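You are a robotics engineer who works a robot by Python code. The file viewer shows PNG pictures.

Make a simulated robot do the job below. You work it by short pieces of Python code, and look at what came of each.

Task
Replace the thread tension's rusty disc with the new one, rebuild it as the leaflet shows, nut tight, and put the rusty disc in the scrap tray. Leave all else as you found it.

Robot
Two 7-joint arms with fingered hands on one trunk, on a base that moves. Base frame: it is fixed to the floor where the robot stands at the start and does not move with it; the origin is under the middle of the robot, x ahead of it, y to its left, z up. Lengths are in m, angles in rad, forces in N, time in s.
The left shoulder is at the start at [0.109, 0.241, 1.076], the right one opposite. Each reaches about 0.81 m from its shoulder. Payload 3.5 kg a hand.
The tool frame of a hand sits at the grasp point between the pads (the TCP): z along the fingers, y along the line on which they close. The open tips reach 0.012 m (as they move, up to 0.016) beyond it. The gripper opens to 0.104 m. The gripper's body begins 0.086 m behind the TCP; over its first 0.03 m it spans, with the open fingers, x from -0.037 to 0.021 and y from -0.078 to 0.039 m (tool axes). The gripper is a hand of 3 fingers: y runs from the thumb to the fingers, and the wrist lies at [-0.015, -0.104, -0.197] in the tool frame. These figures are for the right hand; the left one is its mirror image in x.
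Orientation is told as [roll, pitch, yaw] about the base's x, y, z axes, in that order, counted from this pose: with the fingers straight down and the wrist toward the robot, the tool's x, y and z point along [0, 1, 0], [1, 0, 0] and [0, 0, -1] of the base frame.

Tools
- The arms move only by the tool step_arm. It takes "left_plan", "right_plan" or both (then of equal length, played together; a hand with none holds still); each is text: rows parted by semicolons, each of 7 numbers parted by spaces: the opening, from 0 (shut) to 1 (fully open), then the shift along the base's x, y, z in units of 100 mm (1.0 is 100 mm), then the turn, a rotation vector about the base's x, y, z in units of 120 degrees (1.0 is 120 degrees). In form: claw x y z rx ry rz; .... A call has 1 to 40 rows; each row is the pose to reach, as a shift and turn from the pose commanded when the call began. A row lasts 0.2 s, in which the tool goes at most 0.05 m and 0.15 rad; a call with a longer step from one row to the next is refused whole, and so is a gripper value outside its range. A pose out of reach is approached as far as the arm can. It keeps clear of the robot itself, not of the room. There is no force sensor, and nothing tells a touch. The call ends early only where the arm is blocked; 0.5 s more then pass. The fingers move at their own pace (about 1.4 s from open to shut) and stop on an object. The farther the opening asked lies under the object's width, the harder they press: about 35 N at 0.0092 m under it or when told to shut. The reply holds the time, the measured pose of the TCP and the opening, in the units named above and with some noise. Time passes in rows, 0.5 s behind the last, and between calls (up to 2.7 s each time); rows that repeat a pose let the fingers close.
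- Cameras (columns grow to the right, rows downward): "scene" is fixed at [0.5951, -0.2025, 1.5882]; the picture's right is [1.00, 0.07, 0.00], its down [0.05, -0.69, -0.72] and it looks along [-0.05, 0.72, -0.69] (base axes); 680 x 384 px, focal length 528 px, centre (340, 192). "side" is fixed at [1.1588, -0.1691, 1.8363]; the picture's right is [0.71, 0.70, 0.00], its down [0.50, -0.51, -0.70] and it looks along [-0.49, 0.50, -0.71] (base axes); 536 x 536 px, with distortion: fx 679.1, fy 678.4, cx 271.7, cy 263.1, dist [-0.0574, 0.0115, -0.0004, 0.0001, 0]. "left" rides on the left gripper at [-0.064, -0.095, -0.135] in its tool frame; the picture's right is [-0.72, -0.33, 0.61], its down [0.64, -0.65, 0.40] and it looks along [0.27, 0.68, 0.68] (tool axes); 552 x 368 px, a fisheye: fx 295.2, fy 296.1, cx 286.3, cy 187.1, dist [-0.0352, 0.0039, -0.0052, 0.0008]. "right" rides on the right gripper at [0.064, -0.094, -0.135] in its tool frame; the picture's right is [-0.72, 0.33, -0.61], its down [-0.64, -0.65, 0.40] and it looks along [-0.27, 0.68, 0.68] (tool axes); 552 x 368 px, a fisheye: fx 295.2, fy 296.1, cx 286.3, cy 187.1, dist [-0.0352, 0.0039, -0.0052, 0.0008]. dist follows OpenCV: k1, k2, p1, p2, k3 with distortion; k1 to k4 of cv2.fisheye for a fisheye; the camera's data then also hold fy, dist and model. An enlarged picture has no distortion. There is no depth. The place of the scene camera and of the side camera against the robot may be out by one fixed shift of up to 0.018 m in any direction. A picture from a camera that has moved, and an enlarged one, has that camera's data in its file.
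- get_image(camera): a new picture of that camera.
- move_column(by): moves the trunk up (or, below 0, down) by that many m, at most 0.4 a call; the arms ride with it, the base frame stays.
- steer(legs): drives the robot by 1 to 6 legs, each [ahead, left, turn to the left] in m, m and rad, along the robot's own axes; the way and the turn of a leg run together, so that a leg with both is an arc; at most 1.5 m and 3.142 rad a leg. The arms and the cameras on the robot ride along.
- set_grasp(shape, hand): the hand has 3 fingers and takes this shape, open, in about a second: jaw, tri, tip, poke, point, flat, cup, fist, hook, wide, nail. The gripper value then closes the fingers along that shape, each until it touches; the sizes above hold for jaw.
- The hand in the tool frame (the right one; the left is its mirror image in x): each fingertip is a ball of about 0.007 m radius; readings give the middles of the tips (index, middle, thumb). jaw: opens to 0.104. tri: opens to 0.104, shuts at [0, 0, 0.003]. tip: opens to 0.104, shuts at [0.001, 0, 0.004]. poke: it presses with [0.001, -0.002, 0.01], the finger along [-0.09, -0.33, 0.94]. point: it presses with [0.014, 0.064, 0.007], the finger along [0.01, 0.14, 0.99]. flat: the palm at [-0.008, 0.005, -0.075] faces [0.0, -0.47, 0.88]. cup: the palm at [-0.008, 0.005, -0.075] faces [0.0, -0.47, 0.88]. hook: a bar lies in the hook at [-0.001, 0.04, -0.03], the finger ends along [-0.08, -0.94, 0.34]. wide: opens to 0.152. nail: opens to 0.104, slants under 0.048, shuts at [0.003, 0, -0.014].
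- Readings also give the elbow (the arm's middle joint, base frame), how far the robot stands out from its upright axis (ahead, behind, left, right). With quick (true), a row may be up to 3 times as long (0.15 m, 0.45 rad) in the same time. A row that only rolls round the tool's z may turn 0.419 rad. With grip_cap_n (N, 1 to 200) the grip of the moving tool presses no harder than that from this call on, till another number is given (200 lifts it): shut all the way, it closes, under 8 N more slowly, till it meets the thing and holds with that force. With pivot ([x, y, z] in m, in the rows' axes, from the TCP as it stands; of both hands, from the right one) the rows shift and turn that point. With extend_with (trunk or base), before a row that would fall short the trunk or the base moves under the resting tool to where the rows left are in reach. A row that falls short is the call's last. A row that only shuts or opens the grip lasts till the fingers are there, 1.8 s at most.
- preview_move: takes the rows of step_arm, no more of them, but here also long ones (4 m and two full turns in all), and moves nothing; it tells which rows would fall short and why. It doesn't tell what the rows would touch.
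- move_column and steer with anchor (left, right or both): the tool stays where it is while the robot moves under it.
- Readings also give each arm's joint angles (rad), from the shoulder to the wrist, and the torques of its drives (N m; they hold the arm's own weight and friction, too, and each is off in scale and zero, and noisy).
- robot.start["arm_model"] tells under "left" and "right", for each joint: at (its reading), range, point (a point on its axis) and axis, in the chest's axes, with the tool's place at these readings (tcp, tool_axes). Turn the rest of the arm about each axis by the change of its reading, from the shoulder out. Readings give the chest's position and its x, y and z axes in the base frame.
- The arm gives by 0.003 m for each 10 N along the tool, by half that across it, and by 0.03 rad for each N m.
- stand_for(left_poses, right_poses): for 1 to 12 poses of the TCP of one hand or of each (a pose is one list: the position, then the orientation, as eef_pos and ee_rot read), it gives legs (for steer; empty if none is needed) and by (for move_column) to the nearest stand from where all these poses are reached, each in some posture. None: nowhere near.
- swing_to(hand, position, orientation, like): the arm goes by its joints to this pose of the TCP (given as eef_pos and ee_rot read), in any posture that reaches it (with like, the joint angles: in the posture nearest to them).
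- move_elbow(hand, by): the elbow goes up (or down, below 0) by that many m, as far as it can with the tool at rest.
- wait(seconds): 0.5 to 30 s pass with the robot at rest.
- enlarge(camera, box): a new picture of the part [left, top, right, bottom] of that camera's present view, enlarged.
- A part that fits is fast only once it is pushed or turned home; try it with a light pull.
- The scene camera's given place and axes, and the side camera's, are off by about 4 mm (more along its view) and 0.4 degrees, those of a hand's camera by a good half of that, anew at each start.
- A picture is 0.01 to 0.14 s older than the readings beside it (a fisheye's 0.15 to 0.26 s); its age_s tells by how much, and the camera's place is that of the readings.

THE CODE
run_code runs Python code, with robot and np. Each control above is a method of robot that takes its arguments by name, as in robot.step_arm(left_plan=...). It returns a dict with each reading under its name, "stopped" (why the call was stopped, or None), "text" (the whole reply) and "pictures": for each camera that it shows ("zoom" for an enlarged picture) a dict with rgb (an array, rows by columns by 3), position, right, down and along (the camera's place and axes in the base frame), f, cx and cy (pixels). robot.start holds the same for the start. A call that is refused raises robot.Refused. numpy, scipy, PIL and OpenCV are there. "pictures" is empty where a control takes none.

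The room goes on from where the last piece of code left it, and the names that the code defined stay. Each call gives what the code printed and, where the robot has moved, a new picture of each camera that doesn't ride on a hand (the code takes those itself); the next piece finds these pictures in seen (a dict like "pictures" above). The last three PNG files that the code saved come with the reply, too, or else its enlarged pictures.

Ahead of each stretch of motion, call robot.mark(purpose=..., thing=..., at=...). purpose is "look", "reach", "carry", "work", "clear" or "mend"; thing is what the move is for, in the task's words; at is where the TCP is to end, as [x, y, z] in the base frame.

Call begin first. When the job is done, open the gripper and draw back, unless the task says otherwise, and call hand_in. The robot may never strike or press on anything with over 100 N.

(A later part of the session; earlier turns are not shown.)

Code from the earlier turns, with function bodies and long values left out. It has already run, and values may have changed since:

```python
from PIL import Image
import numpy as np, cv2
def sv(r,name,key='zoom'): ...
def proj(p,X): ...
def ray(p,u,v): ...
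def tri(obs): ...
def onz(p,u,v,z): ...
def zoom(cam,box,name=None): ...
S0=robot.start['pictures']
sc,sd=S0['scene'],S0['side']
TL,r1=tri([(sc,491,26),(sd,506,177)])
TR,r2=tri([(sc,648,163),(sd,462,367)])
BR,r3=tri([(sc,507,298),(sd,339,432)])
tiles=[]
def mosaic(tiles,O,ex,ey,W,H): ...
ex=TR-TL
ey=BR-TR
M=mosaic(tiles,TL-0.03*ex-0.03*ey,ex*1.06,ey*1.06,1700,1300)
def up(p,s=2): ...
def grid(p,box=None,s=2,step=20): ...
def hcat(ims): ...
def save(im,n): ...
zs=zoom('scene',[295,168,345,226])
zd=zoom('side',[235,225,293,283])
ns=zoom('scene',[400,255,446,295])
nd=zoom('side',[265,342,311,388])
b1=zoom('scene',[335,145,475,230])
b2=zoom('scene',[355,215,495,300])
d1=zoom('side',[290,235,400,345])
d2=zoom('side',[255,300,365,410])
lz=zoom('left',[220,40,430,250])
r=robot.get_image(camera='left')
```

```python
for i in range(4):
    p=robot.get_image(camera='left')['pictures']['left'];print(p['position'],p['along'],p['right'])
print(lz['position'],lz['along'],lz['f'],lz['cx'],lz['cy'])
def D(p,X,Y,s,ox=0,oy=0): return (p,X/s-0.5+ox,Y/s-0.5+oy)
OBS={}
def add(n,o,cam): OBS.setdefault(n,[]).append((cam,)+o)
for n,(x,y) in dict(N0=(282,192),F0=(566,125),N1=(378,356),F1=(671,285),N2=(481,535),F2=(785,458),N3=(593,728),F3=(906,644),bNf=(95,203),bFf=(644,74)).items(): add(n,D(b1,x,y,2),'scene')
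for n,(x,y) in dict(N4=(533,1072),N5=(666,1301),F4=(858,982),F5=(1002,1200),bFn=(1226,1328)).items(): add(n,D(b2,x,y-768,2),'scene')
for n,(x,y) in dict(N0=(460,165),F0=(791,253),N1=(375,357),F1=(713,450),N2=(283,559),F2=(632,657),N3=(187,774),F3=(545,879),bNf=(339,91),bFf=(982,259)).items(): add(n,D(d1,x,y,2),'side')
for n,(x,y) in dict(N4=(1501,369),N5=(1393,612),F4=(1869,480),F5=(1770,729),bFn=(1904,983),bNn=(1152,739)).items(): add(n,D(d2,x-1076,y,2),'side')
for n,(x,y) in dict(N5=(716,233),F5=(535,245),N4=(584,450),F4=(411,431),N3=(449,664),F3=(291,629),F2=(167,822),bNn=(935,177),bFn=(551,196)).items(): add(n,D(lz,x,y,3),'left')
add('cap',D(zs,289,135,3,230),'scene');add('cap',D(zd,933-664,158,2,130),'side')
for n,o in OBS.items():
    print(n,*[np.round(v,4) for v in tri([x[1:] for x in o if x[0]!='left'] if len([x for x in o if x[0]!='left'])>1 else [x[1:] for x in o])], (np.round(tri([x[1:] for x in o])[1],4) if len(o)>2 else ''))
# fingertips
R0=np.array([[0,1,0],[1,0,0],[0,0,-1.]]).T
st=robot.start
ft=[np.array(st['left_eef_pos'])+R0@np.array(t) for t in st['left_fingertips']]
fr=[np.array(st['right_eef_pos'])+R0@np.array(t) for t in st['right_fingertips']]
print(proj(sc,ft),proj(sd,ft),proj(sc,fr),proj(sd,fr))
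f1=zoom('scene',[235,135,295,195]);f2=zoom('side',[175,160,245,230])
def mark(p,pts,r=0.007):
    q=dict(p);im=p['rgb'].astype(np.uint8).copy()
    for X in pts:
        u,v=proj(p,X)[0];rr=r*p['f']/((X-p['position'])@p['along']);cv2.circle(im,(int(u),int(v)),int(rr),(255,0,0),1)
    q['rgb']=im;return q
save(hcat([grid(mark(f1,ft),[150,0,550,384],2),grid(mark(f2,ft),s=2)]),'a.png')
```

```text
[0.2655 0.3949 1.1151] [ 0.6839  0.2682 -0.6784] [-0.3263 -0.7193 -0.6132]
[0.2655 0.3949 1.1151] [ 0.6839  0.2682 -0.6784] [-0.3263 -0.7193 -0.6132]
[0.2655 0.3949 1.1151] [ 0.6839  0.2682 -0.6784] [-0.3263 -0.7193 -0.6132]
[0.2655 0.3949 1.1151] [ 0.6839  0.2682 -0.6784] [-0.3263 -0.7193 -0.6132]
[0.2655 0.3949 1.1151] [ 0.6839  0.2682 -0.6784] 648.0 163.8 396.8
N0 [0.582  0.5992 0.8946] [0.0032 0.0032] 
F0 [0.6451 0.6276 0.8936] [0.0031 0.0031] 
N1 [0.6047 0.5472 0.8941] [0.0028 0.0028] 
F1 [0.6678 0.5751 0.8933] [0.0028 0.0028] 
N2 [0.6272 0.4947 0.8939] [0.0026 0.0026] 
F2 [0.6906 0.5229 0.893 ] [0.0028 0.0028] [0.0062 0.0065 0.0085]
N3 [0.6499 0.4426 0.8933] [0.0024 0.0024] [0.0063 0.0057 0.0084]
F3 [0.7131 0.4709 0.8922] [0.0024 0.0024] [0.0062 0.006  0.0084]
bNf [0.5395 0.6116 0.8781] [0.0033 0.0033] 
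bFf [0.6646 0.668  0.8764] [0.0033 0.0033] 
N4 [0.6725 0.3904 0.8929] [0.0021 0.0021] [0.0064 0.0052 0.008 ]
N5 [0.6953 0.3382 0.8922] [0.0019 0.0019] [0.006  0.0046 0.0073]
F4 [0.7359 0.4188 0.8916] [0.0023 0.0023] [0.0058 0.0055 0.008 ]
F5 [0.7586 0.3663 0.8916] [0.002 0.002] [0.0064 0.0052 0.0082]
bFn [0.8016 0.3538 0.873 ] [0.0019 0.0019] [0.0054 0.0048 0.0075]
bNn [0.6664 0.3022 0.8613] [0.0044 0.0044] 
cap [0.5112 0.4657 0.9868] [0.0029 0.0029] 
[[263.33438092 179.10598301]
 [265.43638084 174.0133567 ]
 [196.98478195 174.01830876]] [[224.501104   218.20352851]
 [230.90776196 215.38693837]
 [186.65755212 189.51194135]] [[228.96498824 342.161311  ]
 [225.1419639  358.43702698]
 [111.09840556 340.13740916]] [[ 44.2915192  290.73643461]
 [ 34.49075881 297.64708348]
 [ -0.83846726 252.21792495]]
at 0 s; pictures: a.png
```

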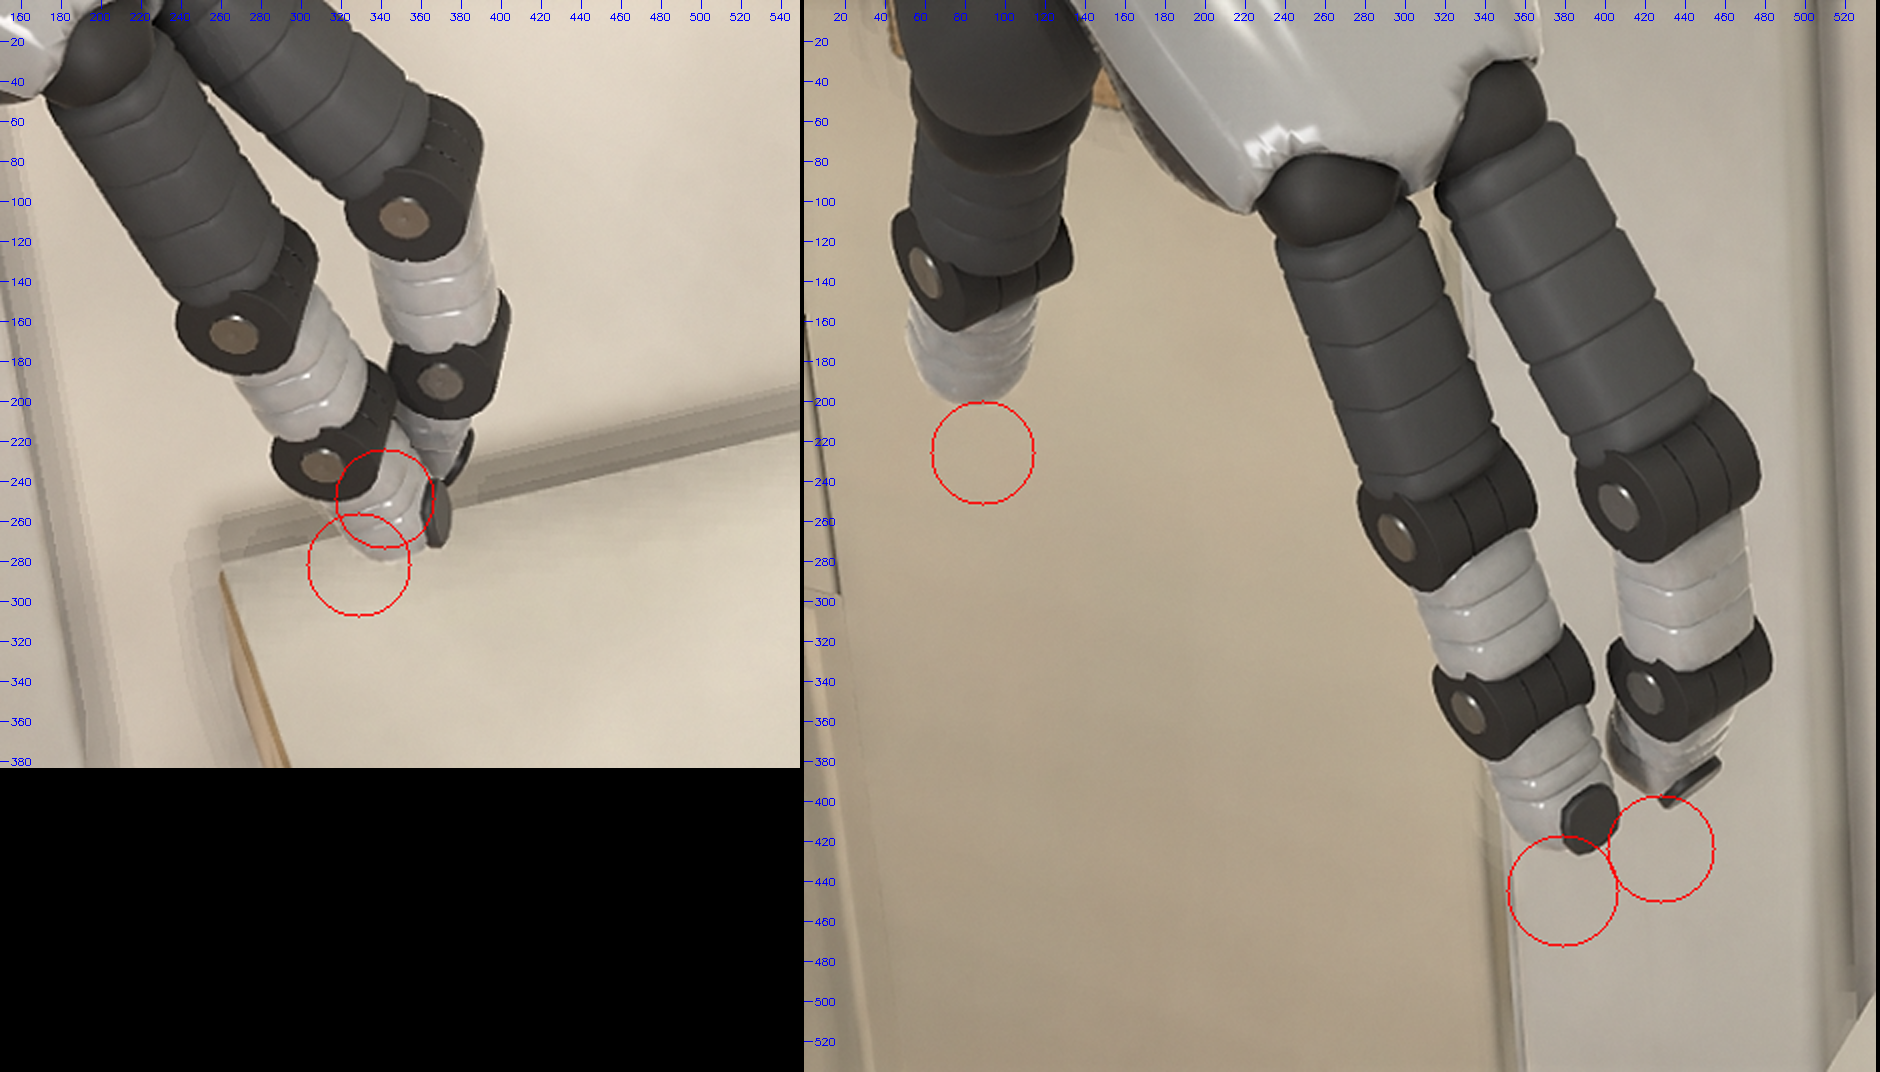

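```python
f3=zoom('scene',[95,315,255,375]);f4=zoom('side',[5,255,65,315]);f5=zoom('scene',[200,325,260,375])
save(hcat([grid(mark(f5,fr),[150,0,550,384],2),grid(mark(f4,fr),s=2)]),'a.png')
rz=zoom('right',[20,15,190,140])
save(grid(rz,s=3),'b.png')
c1=zoom('scene',[280,185,365,255]);c2=zoom('side',[225,238,300,310])
save(hcat([grid(c1,[130,0,550,384],2),grid(c2,s=2)]),'c.png')
```

```text
at 0 s; pictures: a.png, b.png, c.png
```

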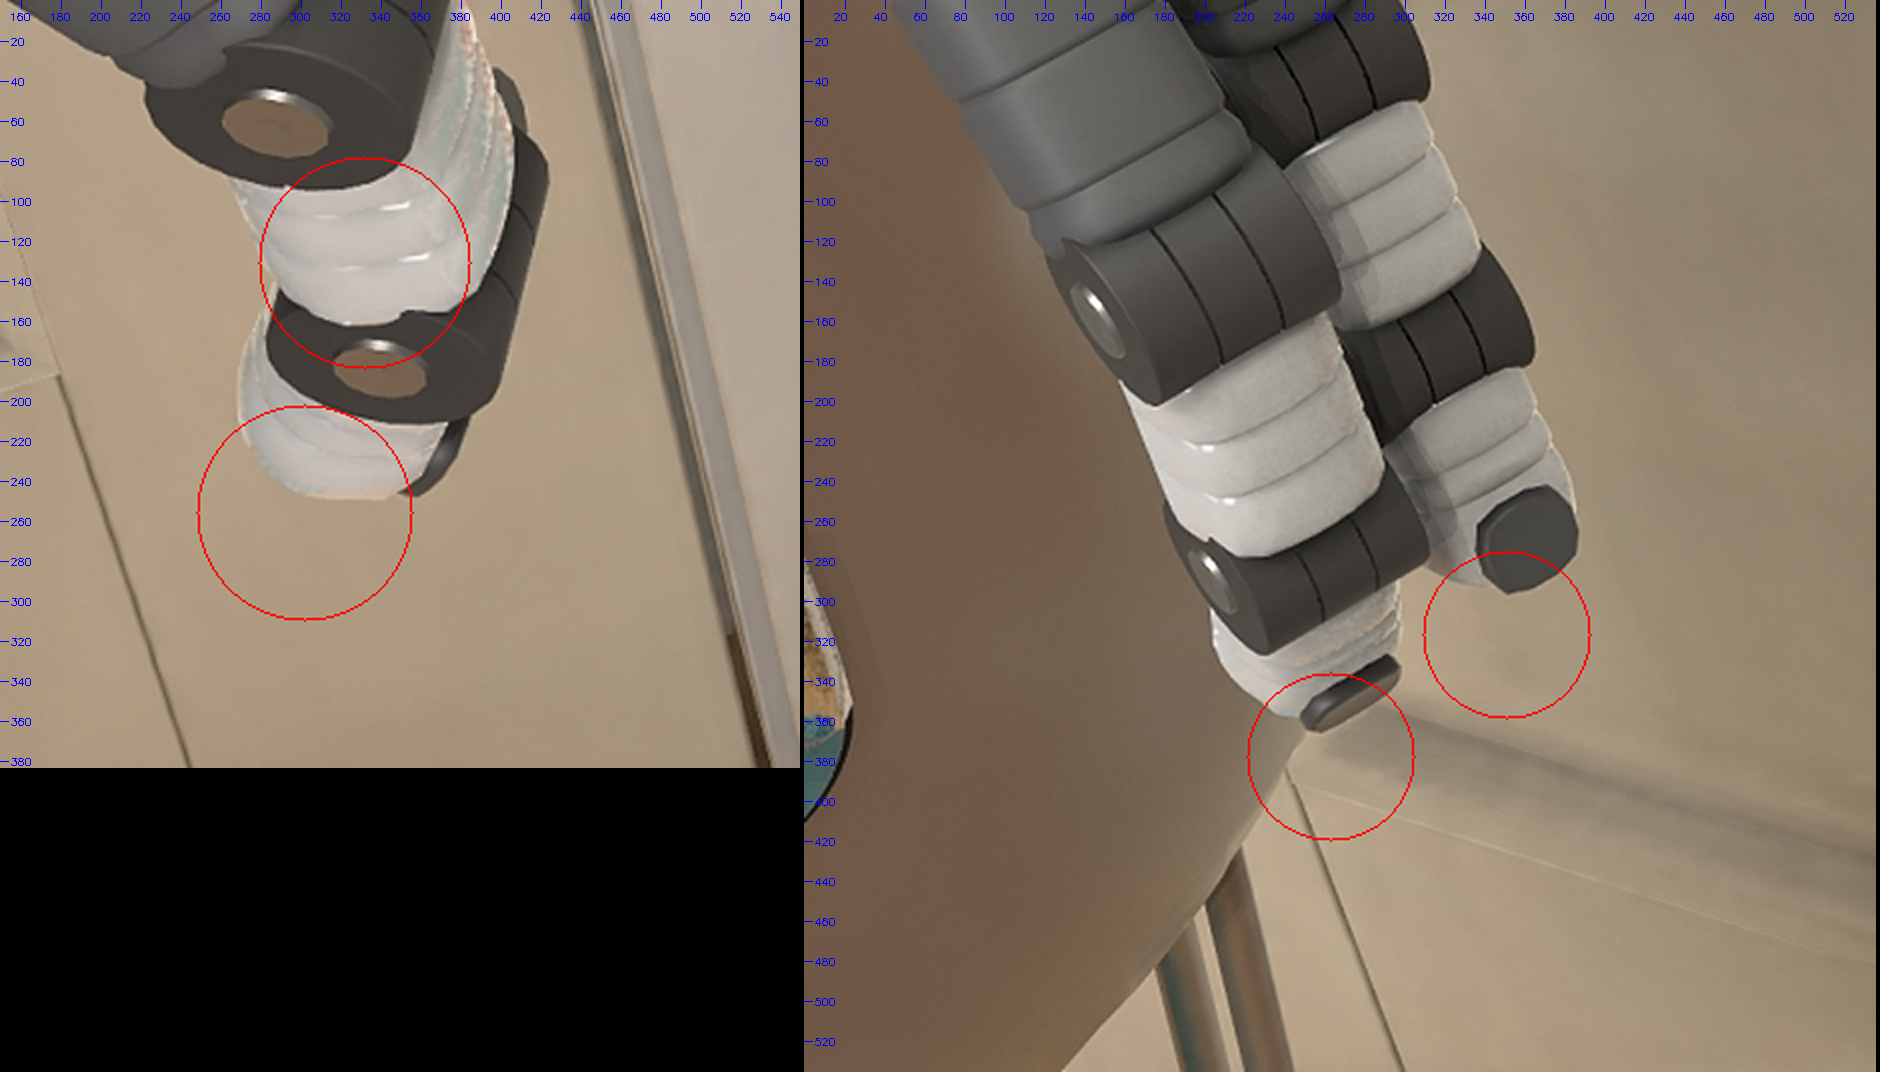

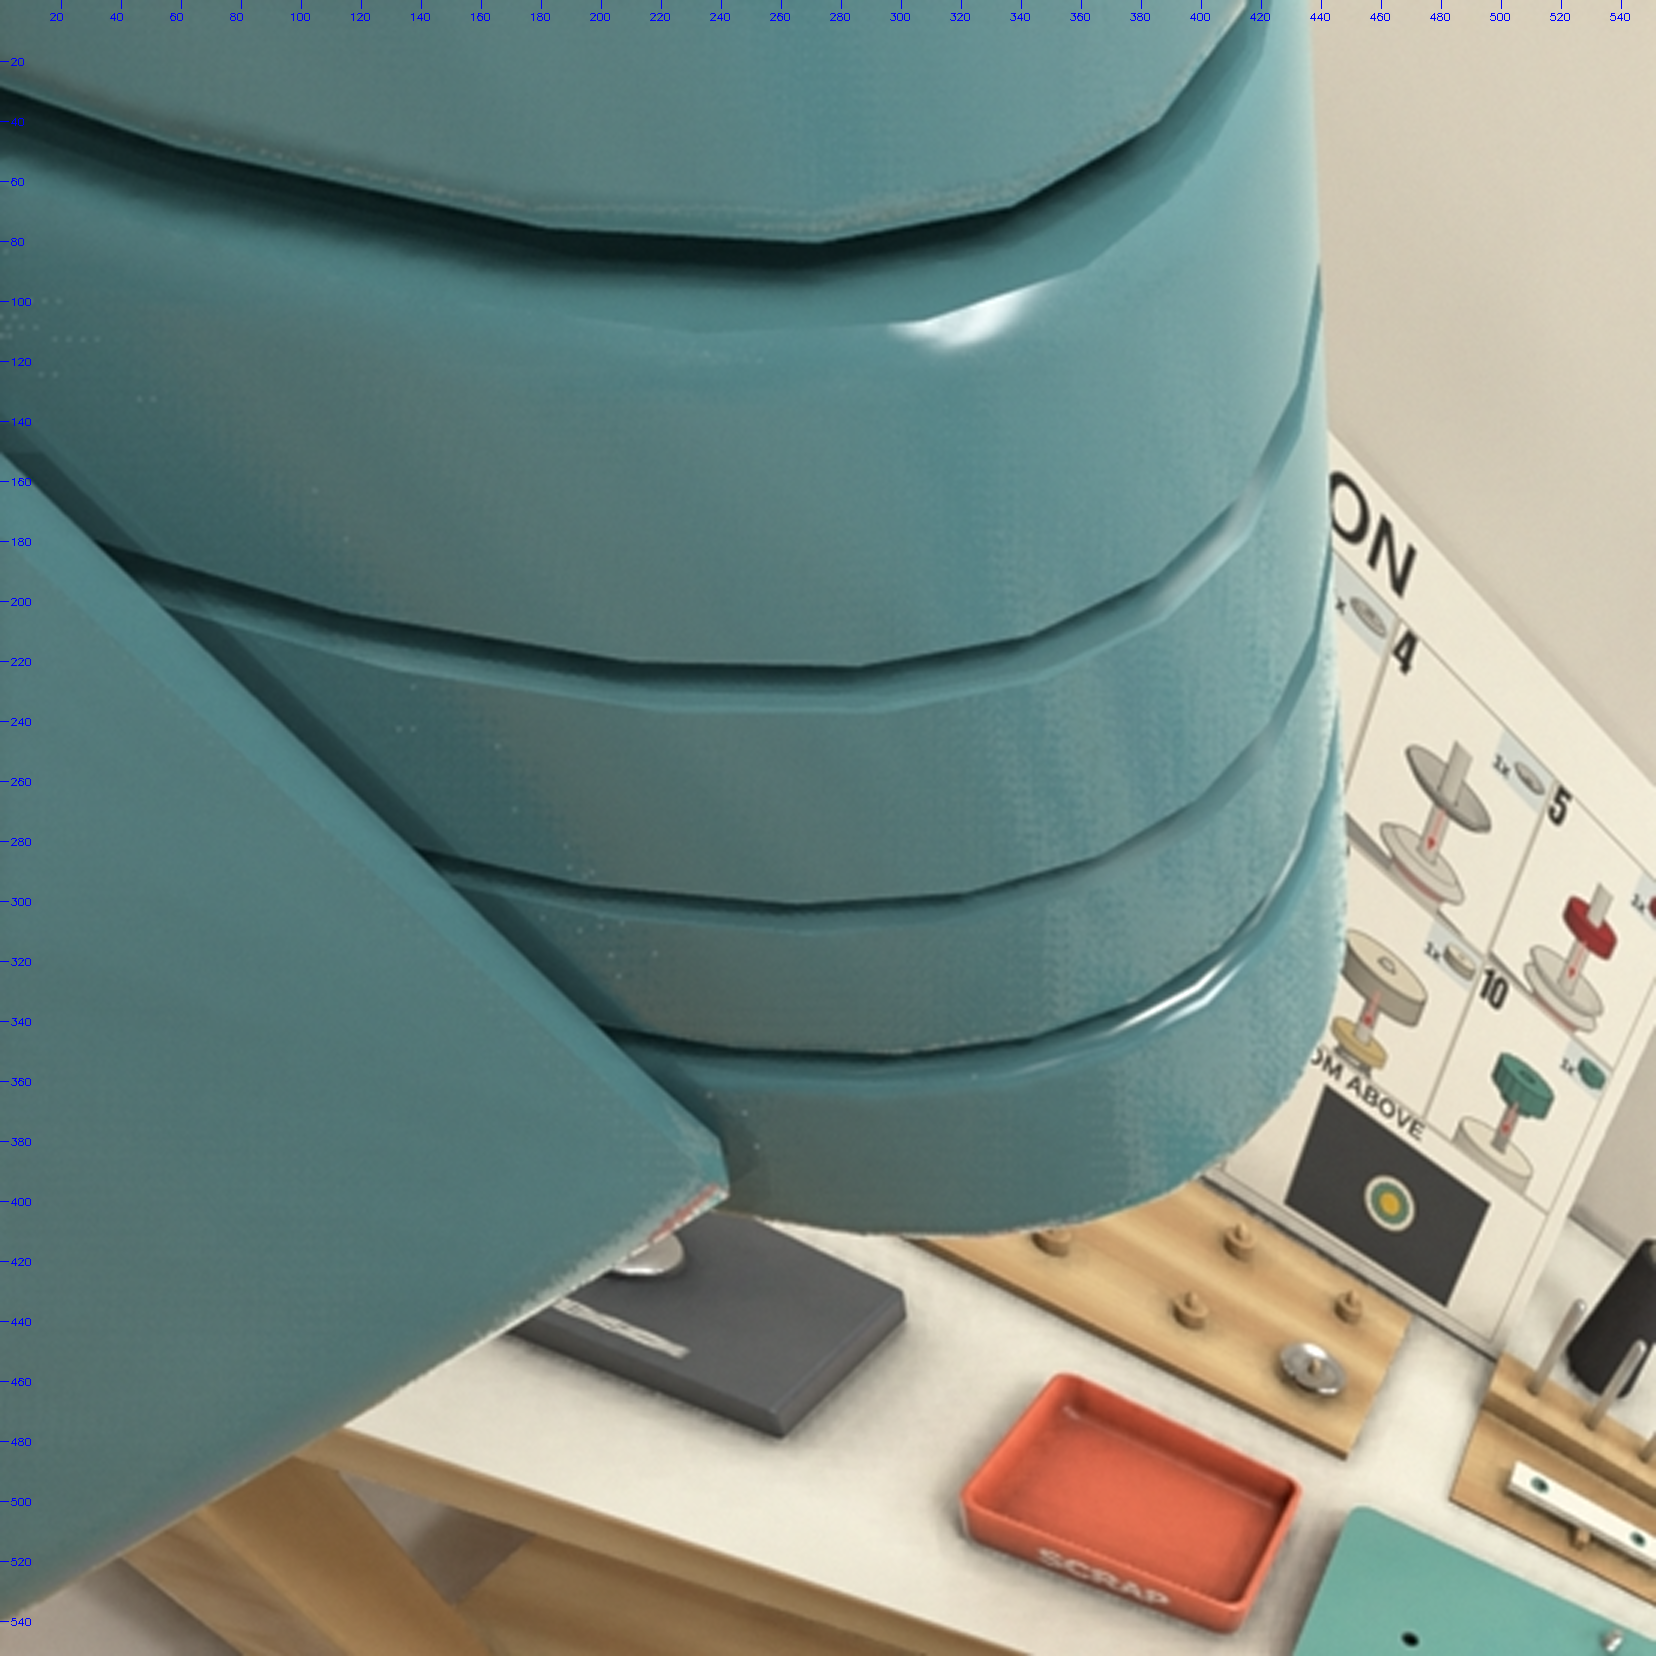

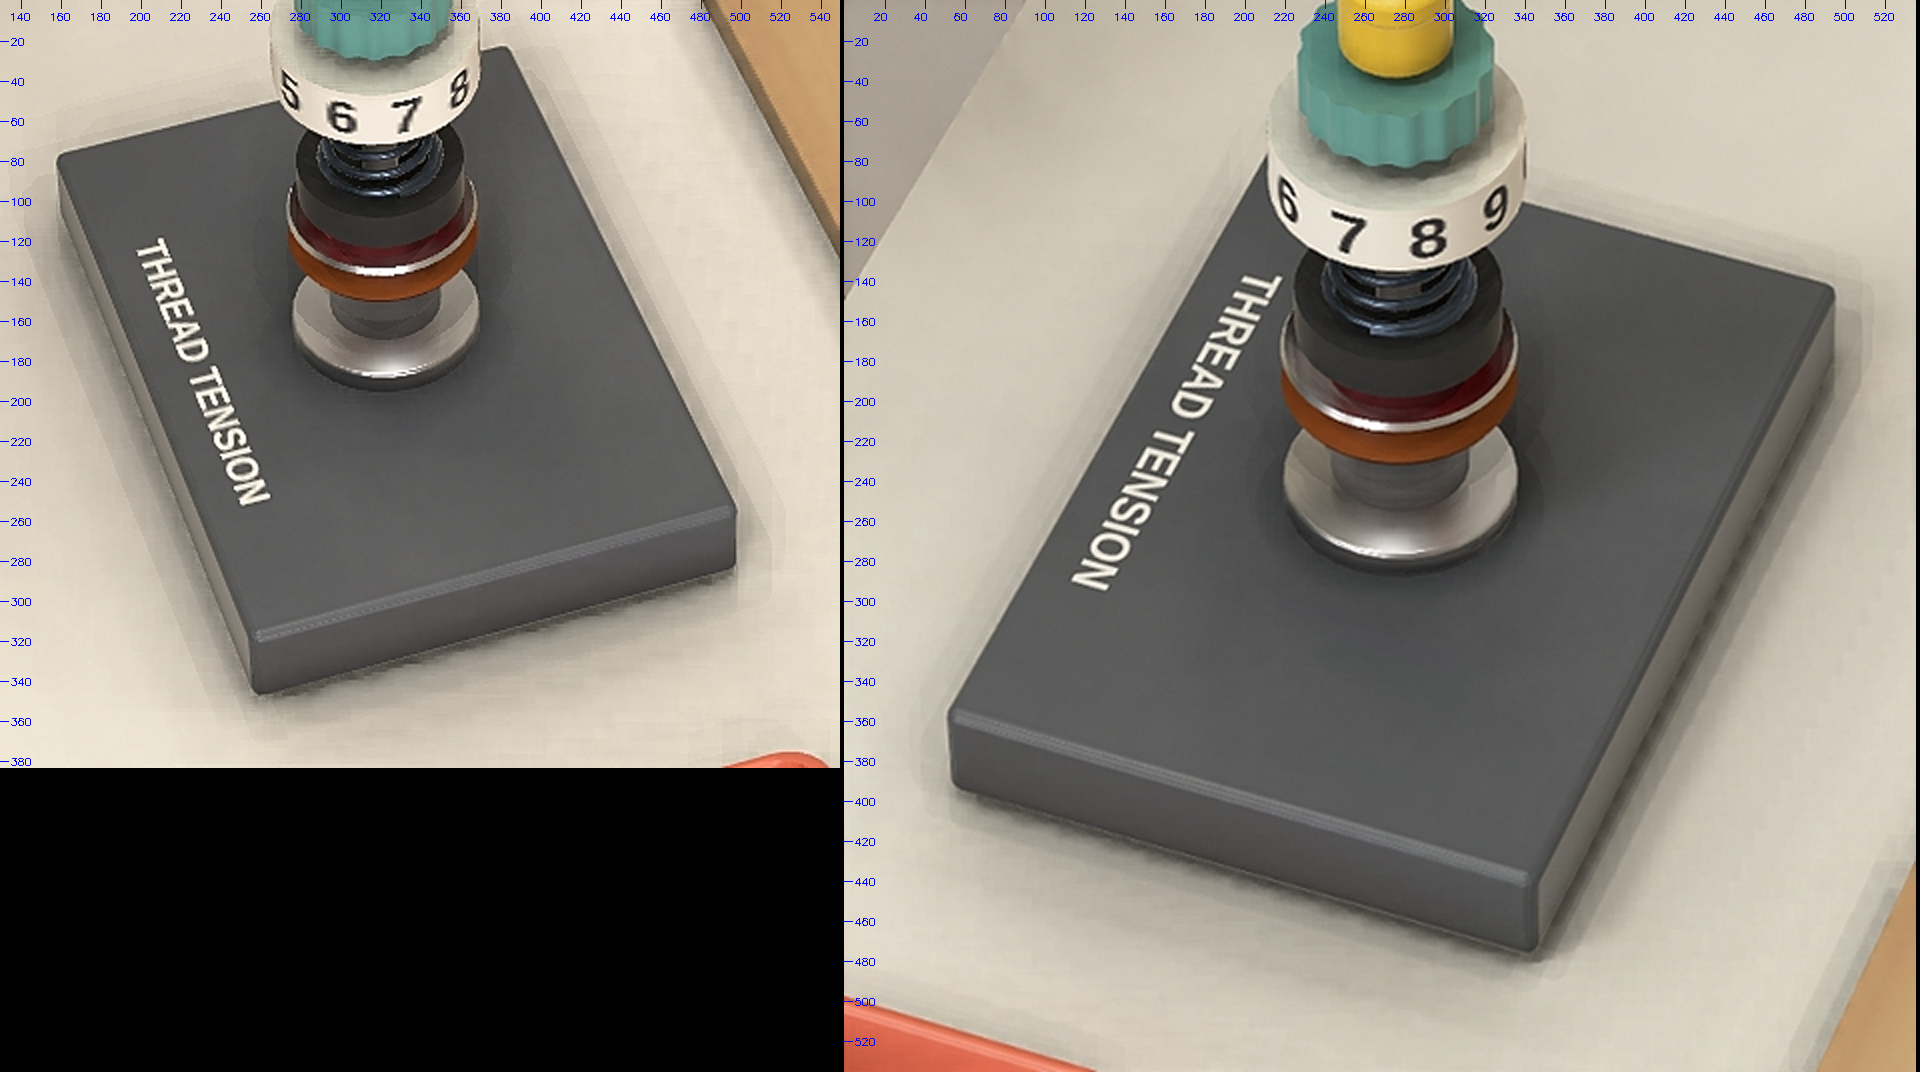

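```python
from scipy.spatial.transform import Rotation as Rot
from scipy.optimize import least_squares
def Rof(e): return Rot.from_euler('xyz',e).as_matrix()@R0
def eof(R): return Rot.from_matrix(R@R0.T).as_euler('xyz')
ST=dict(robot.start)
for p in [lz]: p['Rt']=Rof(st['left_ee_rot'])
for p in [rz]: p['Rt']=Rof(st['right_ee_rot'])
for n,(x,y) in dict(pA=(60,157),pB=(508,48),pC=(734,508),pD=(254,634)).items(): add(n,D(c1,x,y,2,130),'scene')
for n,(x,y) in dict(pB=(1831,288),pC=(1533,880),pD=(951,712)).items(): add(n,D(c2,x-844,y,2),'side')
for n,(x,y) in dict(pC=(643,830),pD=(962,930),pA=(598,1532),pB=(329,1336)).items(): add(n,D(lz,x,y,3),'left')
for n,(x,y) in dict(pC=(901,1293),pD=(780,1410),N4=(1189,1294),N5=(1314,1359),F4=(1241,1227),F5=(1351,1293),bNn=(1346,1452)).items(): add(n,D(rz,x,y,3),'right')
KN=[('side',)+D(f2,971-804,352,2)+(ft[2],),('side',)+D(f2,1555-804,800,2)+(ft[0],),('side',)+D(f2,1658-804,755,2)+(ft[1],),('scene',)+D(f1,385,510,2,150)+(ft[0],),
    ('scene',)+D(f5,345,395,2,150)+(fr[1],),('side',)+D(f4,1300-804,640,2)+(fr[1],),('side',)+D(f4,1490-804,505,2)+(fr[0],)]
CAL={c:np.zeros(6) for c in ['scene','side','left','right']}
def cor(p,cam,C=None):
    c=(C or CAL)[cam];q=dict(p)
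    if cam in('left','right'):
        Rt=p['Rt'];dR=Rot.from_rotvec(Rt@c[3:]).as_matrix();q['position']=p['position']+Rt@c[:3]
    else:
        dR=Rot.from_rotvec(c[3:]).as_matrix();q['position']=p['position']+c[:3]
    if 'dpos' in p: q['position']=q['position']+p['dpos']
    for k in('right','down','along'): q[k]=dR@p[k]
    return q
def solveBA(verbose=True):
    global CAL,PT
    names=[n for n in OBS if len(OBS[n])>1]
    X0=np.array([tri([x[1:] for x in OBS[n]])[0] for n in names])
    cams=list(CAL)
    def unpack(x):
        sh=x[:3];C={c:x[3+6*i:9+6*i].copy() for i,c in enumerate(cams)}
        for c in('scene','side'):C[c][:3]+=sh
        return C,dict(zip(names,x[27:].reshape(-1,3)))
    def res(x,rep=False):
        C,P=unpack(x);r=[x[:3]/0.01]
        for i,c in enumerate(cams):
            k=1 if i<2 else .55
            r+=[x[3+6*i:6+6*i]/(0.003*k),x[6+6*i:9+6*i]/(0.005*k)]
        cache={}
        def e(cam,p,u,v,X):
            if id(p) not in cache: cache[id(p)]=cor(p,cam,C)
            q=cache[id(p)];return (proj(q,X)[0]-[u,v])/q['f']*np.linalg.norm(X-q['position'])
        for n in names:
            for cam,p,u,v in OBS[n]:
                d=e(cam,p,u,v,P[n]);r.append(d/(0.0003 if cam in('scene','side') else 0.0006))
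                if rep and np.linalg.norm(d)>0.0006: print(n,cam,np.round(d*1000,2))
        for cam,p,u,v,X in KN:
            d=e(cam,p,u,v,X);r.append(d/0.001)
            if rep: print('KN',cam,np.round(d*1000,2))
        z=np.array([P[n][2] for n in names if n[0] in 'NF']);r.append((z-z.mean())/0.0002)
        z=np.array([P[n][2] for n in names if n[0]=='p']);r.append((z-z.mean())/0.0003)
        return np.concatenate(r)
    s=least_squares(res,np.r_[np.zeros(27),X0.ravel()],loss='soft_l1',x_scale=0.001)
    CAL,PT=unpack(s.x);res(s.x,verbose)
    if verbose:
        for c in CAL: print(c,np.round(CAL[c],4))
        for n in PT: print(n,np.round(PT[n],4))
solveBA()
```

```text
F3 left [-0.24 -0.57]
N4 right [1.29 0.14]
N5 right [0.32 1.65]
F5 left [-0.71 -1.11]
pC right [ 0.9  -0.82]
pD right [-1.08  1.3 ]
KN side [0.05 0.21]
KN side [ 0.06 -0.65]
KN side [-0.52 -0.38]
KN scene [ 1.05 -0.27]
KN scene [ 0.08 -0.01]
KN side [ 0.3  -0.39]
KN side [-0.85  0.68]
scene [-0.0012 -0.0049 -0.0058  0.0003 -0.0004  0.0047]
side [-0.0038 -0.0021 -0.0094 -0.0008 -0.0055 -0.0018]
left [ 0.0028  0.0022 -0.0013 -0.001   0.0042 -0.0001]
right [-0.0027 -0.0011 -0.0008 -0.001   0.0002  0.0003]
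N0 [0.578  0.6069 0.8743]
F0 [0.6421 0.635  0.8743]
N1 [0.6013 0.5539 0.8743]
F1 [0.6653 0.5816 0.8743]
N2 [0.6243 0.5006 0.8743]
F2 [0.6885 0.5286 0.8743]
N3 [0.6476 0.4473 0.8744]
F3 [0.7116 0.4755 0.8743]
bNf [0.5347 0.6202 0.8567]
bFf [0.6617 0.6762 0.8567]
N4 [0.6705 0.3945 0.8743]
N5 [0.694  0.3413 0.8744]
F4 [0.7349 0.4221 0.8744]
F5 [0.7579 0.3693 0.8743]
bFn [0.8015 0.3557 0.8572]
bNn [0.6741 0.3005 0.8571]
cap [0.5064 0.4716 0.9676]
pA [0.4449 0.5084 0.8667]
pB [0.5211 0.5422 0.8667]
pC [0.5679 0.4348 0.8665]
pD [0.4922 0.4012 0.867 ]
at 0 s; pictures: none, as the robot has not moved
```

```python
AX=PT['cap'][:2].copy()
def circ(c,r,z=None,n=90,R=None):
    t=np.linspace(0,2*np.pi,n);c=np.r_[c[:2],z] if z is not None else np.array(c)
    P=np.stack([r*np.cos(t),r*np.sin(t),0*t],1)
    if R is not None:P=P@R.T
    return c+P
from scipy.optimize import brentq
def front_z(q,c,r,v): return brentq(lambda z:proj(q,circ(c,r,z))[:,1].max()-v,0.7,1.2)
def rad(q,c,z,w): return 0.01*w/np.ptp(proj(q,circ(c,0.01,z))[:,0])
q=cor(zd,'side')
for n,w,ys,z0 in [('cap',149,[228,313],.96),('nut',254,[365,429],.95),('dial',336,[487,562],.94),('spring',203,[648],.91),('black',271,[686,727],.91),('disc',307,[762,772,812],.9),('hub',180,[873],.875),('flange',303,[935,957],.87)]:
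    r=rad(q,AX,z0,w/2);print(n,round(r,4),[round(front_z(q,AX,r,y/2-.5),4) for y in ys])
q=cor(zs,'scene')
for n,w,ys,z0 in [('cap',170,[215,313],.96),('nut',290,[370,446],.95),('dial',381,[510,598],.94),('spring',229,[692],.91),('black',304,[731,785],.91),('disc',345,[822,836,884],.9),('hub',202,[950],.875),('flange',341,[1020,1046],.87)]:
    r=rad(q,AX,z0,w/3);print(n,round(r,4),[round(front_z(q,AX,r,y/3-.5),4) for y in ys])
q=cor(nd,'side');c=PT['N5']
for n,w,ys,z0 in [('disc',640,[655,670],.87),('hole',140,[480],.868),('peg',102,[478],.868),('flat',470,[625],.868)]:
    r=rad(q,c,z0,w/3);print(n,round(r,4),[round(front_z(q,c,r,y/3-.5+130),4) for y in ys])
q=cor(d2,'side');c=PT['F5']
r=rad(q,c,.865,79/2);print(r,[round(front_z(q,c,r,y/2-.5),4) for y in (788,818)])
print(onz(cor(sc,'scene'),254,178,0.851),onz(cor(sc,'scene'),322,383,0.851))
print([onz(cor(sc,'scene'),*uv,0.875) for uv in [(310,266),(359,253),(380,298),(327,313)]])
save(np.vstack([M[170:530,390:1640],M[520:880,90:1340]]),'a.png')
```

```text
cap 0.0075 [0.9652, 0.9534]
nut 0.0128 [0.9513, 0.9423]
dial 0.0171 [0.9383, 0.9276]
spring 0.0105 [0.9085]
black 0.014 [0.9065, 0.9004]
disc 0.0159 [0.8973, 0.8958, 0.8898]
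hub 0.0095 [0.8738]
flange 0.016 [0.8713, 0.8679]
cap 0.0075 [0.9648, 0.9531]
nut 0.0129 [0.9513, 0.9421]
dial 0.017 [0.9382, 0.9273]
spring 0.0105 [0.9089]
black 0.0139 [0.9073, 0.9003]
disc 0.0159 [0.8975, 0.8957, 0.8894]
hub 0.0095 [0.8738]
flange 0.016 [0.8713, 0.8678]
disc 0.0158 [0.8702, 0.8689]
hole 0.0035 [0.8674]
peg 0.0025 [0.8663]
flat 0.0116 [0.8667]
0.006915253808184103 [0.8666, 0.8574]
[0.35988277 0.5806661  0.851     ] [0.54212269 0.150417   0.851     ]
[array([0.50362268, 0.34346955, 0.875     ]), array([0.58486603, 0.37772117, 0.875     ]), array([0.62266783, 0.28740459, 0.875     ]), array([0.54055195, 0.25340383, 0.875     ])]
at 0 s; pictures: a.png
```

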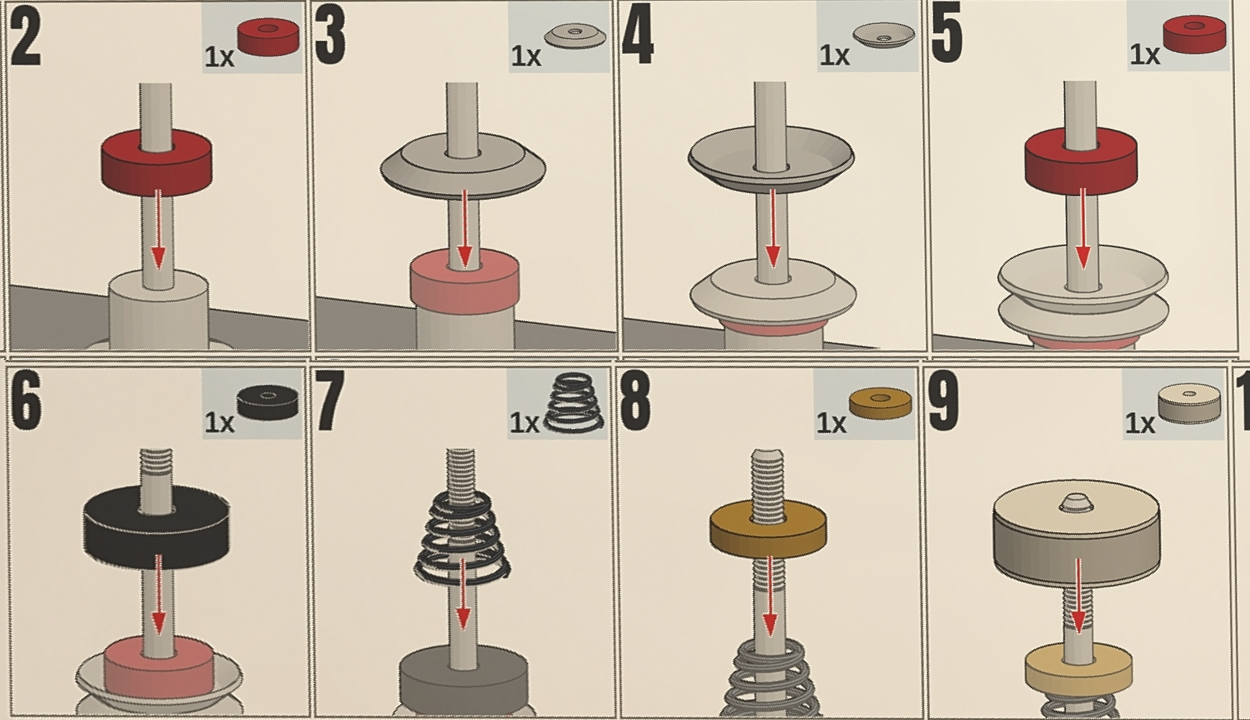

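```python
def Rz(a): return Rot.from_euler('z',a).as_matrix()
CMD={'left':[np.array([0.3613,0.459,0.9806]),R0.copy(),1.0],'right':[np.array([0.4065,0.0602,1.1157]),R0.copy(),1.0]}
def rowstr(h,rows):
    p0,Rc,_=CMD[h];out=[]
    for p,R,g in rows:
        rv=Rot.from_matrix(R@Rc.T).as_rotvec()/np.radians(120)
        out.append(' '.join('%.5f'%v for v in [g,*((np.array(p)-p0)*10),*rv]))
    return '; '.join(out)
S=np.r_[AX,0.952]
for sgn in(1,-1):
    rows=[(S,Rz(0.4+sgn*a)@R0,1) for a in np.arange(0,3.7,0.2)]
    r=robot.preview_move(left_plan=rowstr('left',rows));print(sgn,r['text'])
for n in ['N1','F1','F2','F3','F4','N4','N5']:
    r=robot.preview_move(left_plan=rowstr('left',[(PT[n],Rz(0.4)@R0,1)]));print(n,r['text'])
for yaw in(0.4,0.8,1.2):
    r=robot.preview_move(right_plan=rowstr('right',[(PT['N5'],Rz(yaw)@R0,1)]));print('R N5',yaw,r['text'])
    r=robot.preview_move(right_plan=rowstr('right',[([0.525,0.43,0.875],Rz(yaw)@R0,1)]));print('R plate',yaw,r['text'])
print(robot.stand_for(left_poses=[[*S,0,0,a] for a in(-0.6,0.4,1.4,2.4)]+[[*PT['F1'],0,0,.4]],right_poses=[[*PT['N5'],0,0,0.6],[0.525,0.43,0.875,0,0,1.2]]))
```

```text
1 left hand would fall short: row 4, 5, 6, 7, 8, 9, 10, 11, 12, 13, 14, 15 (row 4: the arm would meet the other arm; short by 0.0 m and 0.105 rad; another posture of the arm reaches the last pose; with extend_with the robot looks for a place from which the rows are in reach)
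left fingertips at the last pose, as now bent (base frame): [[0.464, 0.432, 0.949], [0.476, 0.42, 0.948], [0.545, 0.516, 0.95]]
-1 left hand would fall short: row 16, 19 (row 16: joint 3, 6 at its end (1 is at the shoulder); short by 0.003 m and 0.157 rad; another posture of the arm reaches the last pose; with extend_with the robot looks for a place from which the rows are in reach)
left fingertips at the last pose, as now bent (base frame): [[0.449, 0.481, 0.949], [0.447, 0.464, 0.948], [0.565, 0.468, 0.95]]
N1 every row is in reach
left fingertips at the last pose, as now bent (base frame): [[0.657, 0.571, 0.872], [0.651, 0.587, 0.871], [0.547, 0.531, 0.873]]
F1 every row is in reach
left fingertips at the last pose, as now bent (base frame): [[0.721, 0.599, 0.872], [0.715, 0.615, 0.871], [0.611, 0.558, 0.873]]
F2 every row is in reach
left fingertips at the last pose, as now bent (base frame): [[0.744, 0.546, 0.872], [0.738, 0.562, 0.871], [0.634, 0.505, 0.873]]
F3 every row is in reach
left fingertips at the last pose, as now bent (base frame): [[0.767, 0.492, 0.872], [0.761, 0.508, 0.871], [0.657, 0.452, 0.873]]
F4 every row is in reach
left fingertips at the last pose, as now bent (base frame): [[0.791, 0.439, 0.872], [0.785, 0.455, 0.871], [0.68, 0.399, 0.873]]
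N4 every row is in reach
left fingertips at the last pose, as now bent (base frame): [[0.726, 0.411, 0.872], [0.72, 0.427, 0.871], [0.616, 0.371, 0.873]]
N5 every row is in reach
left fingertips at the last pose, as now bent (base frame): [[0.75, 0.358, 0.872], [0.744, 0.374, 0.871], [0.64, 0.318, 0.873]]
R N5 0.4 right hand would fall short: row 1 (row 1: the arm would meet the other arm; short by 0.393 m and 0.332 rad; no clear posture reaches the last pose from here; it does with the base 0.141 m ahead and 0.141 to the left; with extend_with the robot looks for a place from which the rows are in reach)
right fingertips at the last pose, as now bent (base frame): [[0.744, 0.369, 0.872], [0.751, 0.354, 0.871], [0.639, 0.318, 0.873]]
R plate 0.4 right hand would fall short: row 1 (row 1: the arm would meet the other arm; short by 0.388 m and 0.332 rad; no clear posture reaches the last pose from here; it does with the base 0.0 m ahead and 0.2 to the left; with extend_with the robot looks for a place from which the rows are in reach)
right fingertips at the last pose, as now bent (base frame): [[0.575, 0.457, 0.873], [0.582, 0.442, 0.872], [0.47, 0.406, 0.874]]
R N5 0.8 right hand would fall short: row 1 (row 1: the arm would meet the other arm; short by 0.373 m and 0.628 rad; no clear posture reaches the last pose from here; it does with the base 0.141 m ahead and 0.141 to the left; with extend_with the robot looks for a place from which the rows are in reach)
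right fingertips at the last pose, as now bent (base frame): [[0.729, 0.386, 0.872], [0.742, 0.375, 0.871], [0.652, 0.298, 0.873]]
R plate 0.8 right hand would fall short: row 1 (row 1: the arm would meet the other arm; short by 0.38 m and 0.663 rad; no clear posture reaches the last pose from here; it does with the base 0.0 m ahead and 0.2 to the left; with extend_with the robot looks for a place from which the rows are in reach)
right fingertips at the last pose, as now bent (base frame): [[0.56, 0.475, 0.873], [0.573, 0.464, 0.872], [0.483, 0.387, 0.874]]
R N5 1.2 right hand would fall short: row 1 (row 1: the arm would meet the other arm; short by 0.335 m and 0.855 rad; no clear posture reaches the last pose from here; it does with the base 0.141 m ahead and 0.141 to the left; with extend_with the robot looks for a place from which the rows are in reach)
right fingertips at the last pose, as now bent (base frame): [[0.708, 0.397, 0.872], [0.724, 0.392, 0.871], [0.671, 0.286, 0.873]]
R plate 1.2 right hand would fall short: row 1 (row 1: the arm would meet the other arm; short by 0.37 m and 0.977 rad; no clear posture reaches the last pose from here; it does with the base 0.141 m ahead and 0.141 to the left; with extend_with the robot looks for a place from which the rows are in reach)
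right fingertips at the last pose, as now bent (base frame): [[0.539, 0.486, 0.873], [0.555, 0.48, 0.872], [0.502, 0.374, 0.874]]
{'stopped': None, 'text': 'legs: [[0.075, 0.15, 0.0], [0.0, 0.0, 0.262]]\nby: -0.1', 'legs': [[0.075, 0.15, 0.0], [0.0, 0.0, 0.262]], 'by': -0.1, 'pictures': {}}
at 0 s; pictures: scene, side
```

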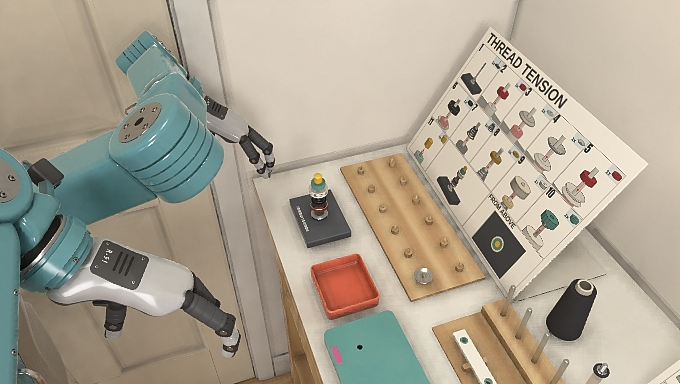

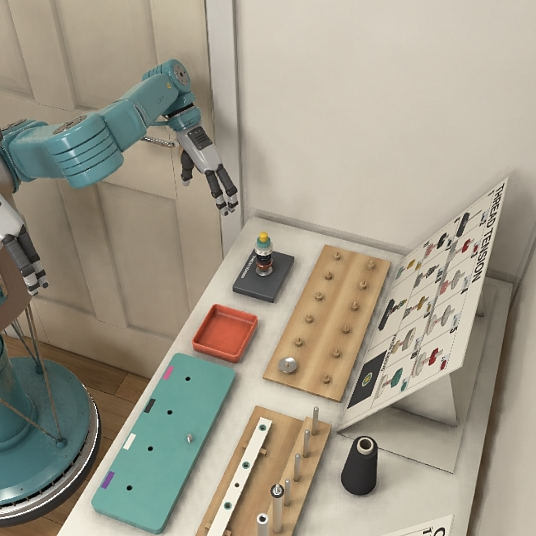

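```python
w1=zoom('scene',[150,0,330,200]);w2=zoom('side',[130,20,330,260])
save(hcat([grid(w1,[150,0,530,384],2),grid(w2,s=2)]),'a.png')
AM=robot.start['arm_model']
def rodr(a,t):
    K=np.array([[0,-a[2],a[1]],[a[2],0,-a[0]],[-a[1],a[0],0]]);return np.eye(3)+np.sin(t)*K+(1-np.cos(t))*K@K
for h in AM:
    AM[h]={k:np.array(v,float) for k,v in AM[h].items()};AM[h]['axis']/=np.linalg.norm(AM[h]['axis'],axis=1)[:,None]
def fk(h,q,ch):
    m=AM[h];R=ch[1].copy();t=ch[0].copy();pts=[];ax=[]
    for i in range(7):
        pts.append(R@m['point'][i]+t);ax.append(R@m['axis'][i])
        Ri=rodr(m['axis'][i],q[i]-m['at'][i]);t=t+R@(m['point'][i]-Ri@m['point'][i]);R=R@Ri
    return R@m['tcp']+t,R@m['tool_axes'].T,np.array(pts),np.array(ax)
def chest(s): return np.array(s['chest position']),np.array(s['chest axes']).T
for h in AM:
    p,R,pts,ax=fk(h,st[h+'_joint angles'],chest(st));print(p.round(4),eof(R).round(3));print(pts.round(3))
def ik(h,p,R,q0,ch,it=60,qref=None,k=0.0):
    q=np.array(q0,float);lo,hi=AM[h]['range'].T
    for i in range(it):
        pp,RR,pts,ax=fk(h,q,ch);e=np.r_[p-pp,0.3*Rot.from_matrix(R@RR.T).as_rotvec()]
        J=np.vstack([np.cross(ax,pp-pts).T,0.3*ax.T])
        if np.linalg.norm(e)<2e-4 and (k==0 or i>15):break
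        w=np.clip(np.minimum(q-lo,hi-q)/0.3,0.03,1);Jw=J*w
        Ji=(w[:,None]*Jw.T)@np.linalg.inv(Jw@Jw.T+1e-4*np.eye(6))
        dq=Ji@e
        if k: 
            g=np.clip(0.35-(q-lo),0,1)-np.clip(0.35-(hi-q),0,1);dq+=(np.eye(7)-np.linalg.pinv(J)@J)@(k*g)
        dq*=min(1,0.3/np.abs(dq).max());q=np.clip(q+dq,lo+0.02,hi-0.02)
    return q,np.linalg.norm(e),pts
```

```text
[0.36   0.4594 0.9813] [0.002 0.002 0.001]
[[0.108 0.174 1.077]
 [0.108 0.241 1.077]
 [0.187 0.227 1.118]
 [0.375 0.224 1.22 ]
 [0.351 0.314 1.215]
 [0.256 0.474 1.179]
 [0.289 0.474 1.135]]
[0.4048 0.0597 1.1171] [-0.    -0.001 -0.001]
[[ 0.108 -0.173  1.077]
 [ 0.108 -0.24   1.077]
 [ 0.188 -0.24   1.119]
 [ 0.369 -0.212  1.228]
 [ 0.363 -0.127  1.266]
 [ 0.3    0.045  1.314]
 [ 0.333  0.045  1.27 ]]
at 0 s; pictures: a.png
```

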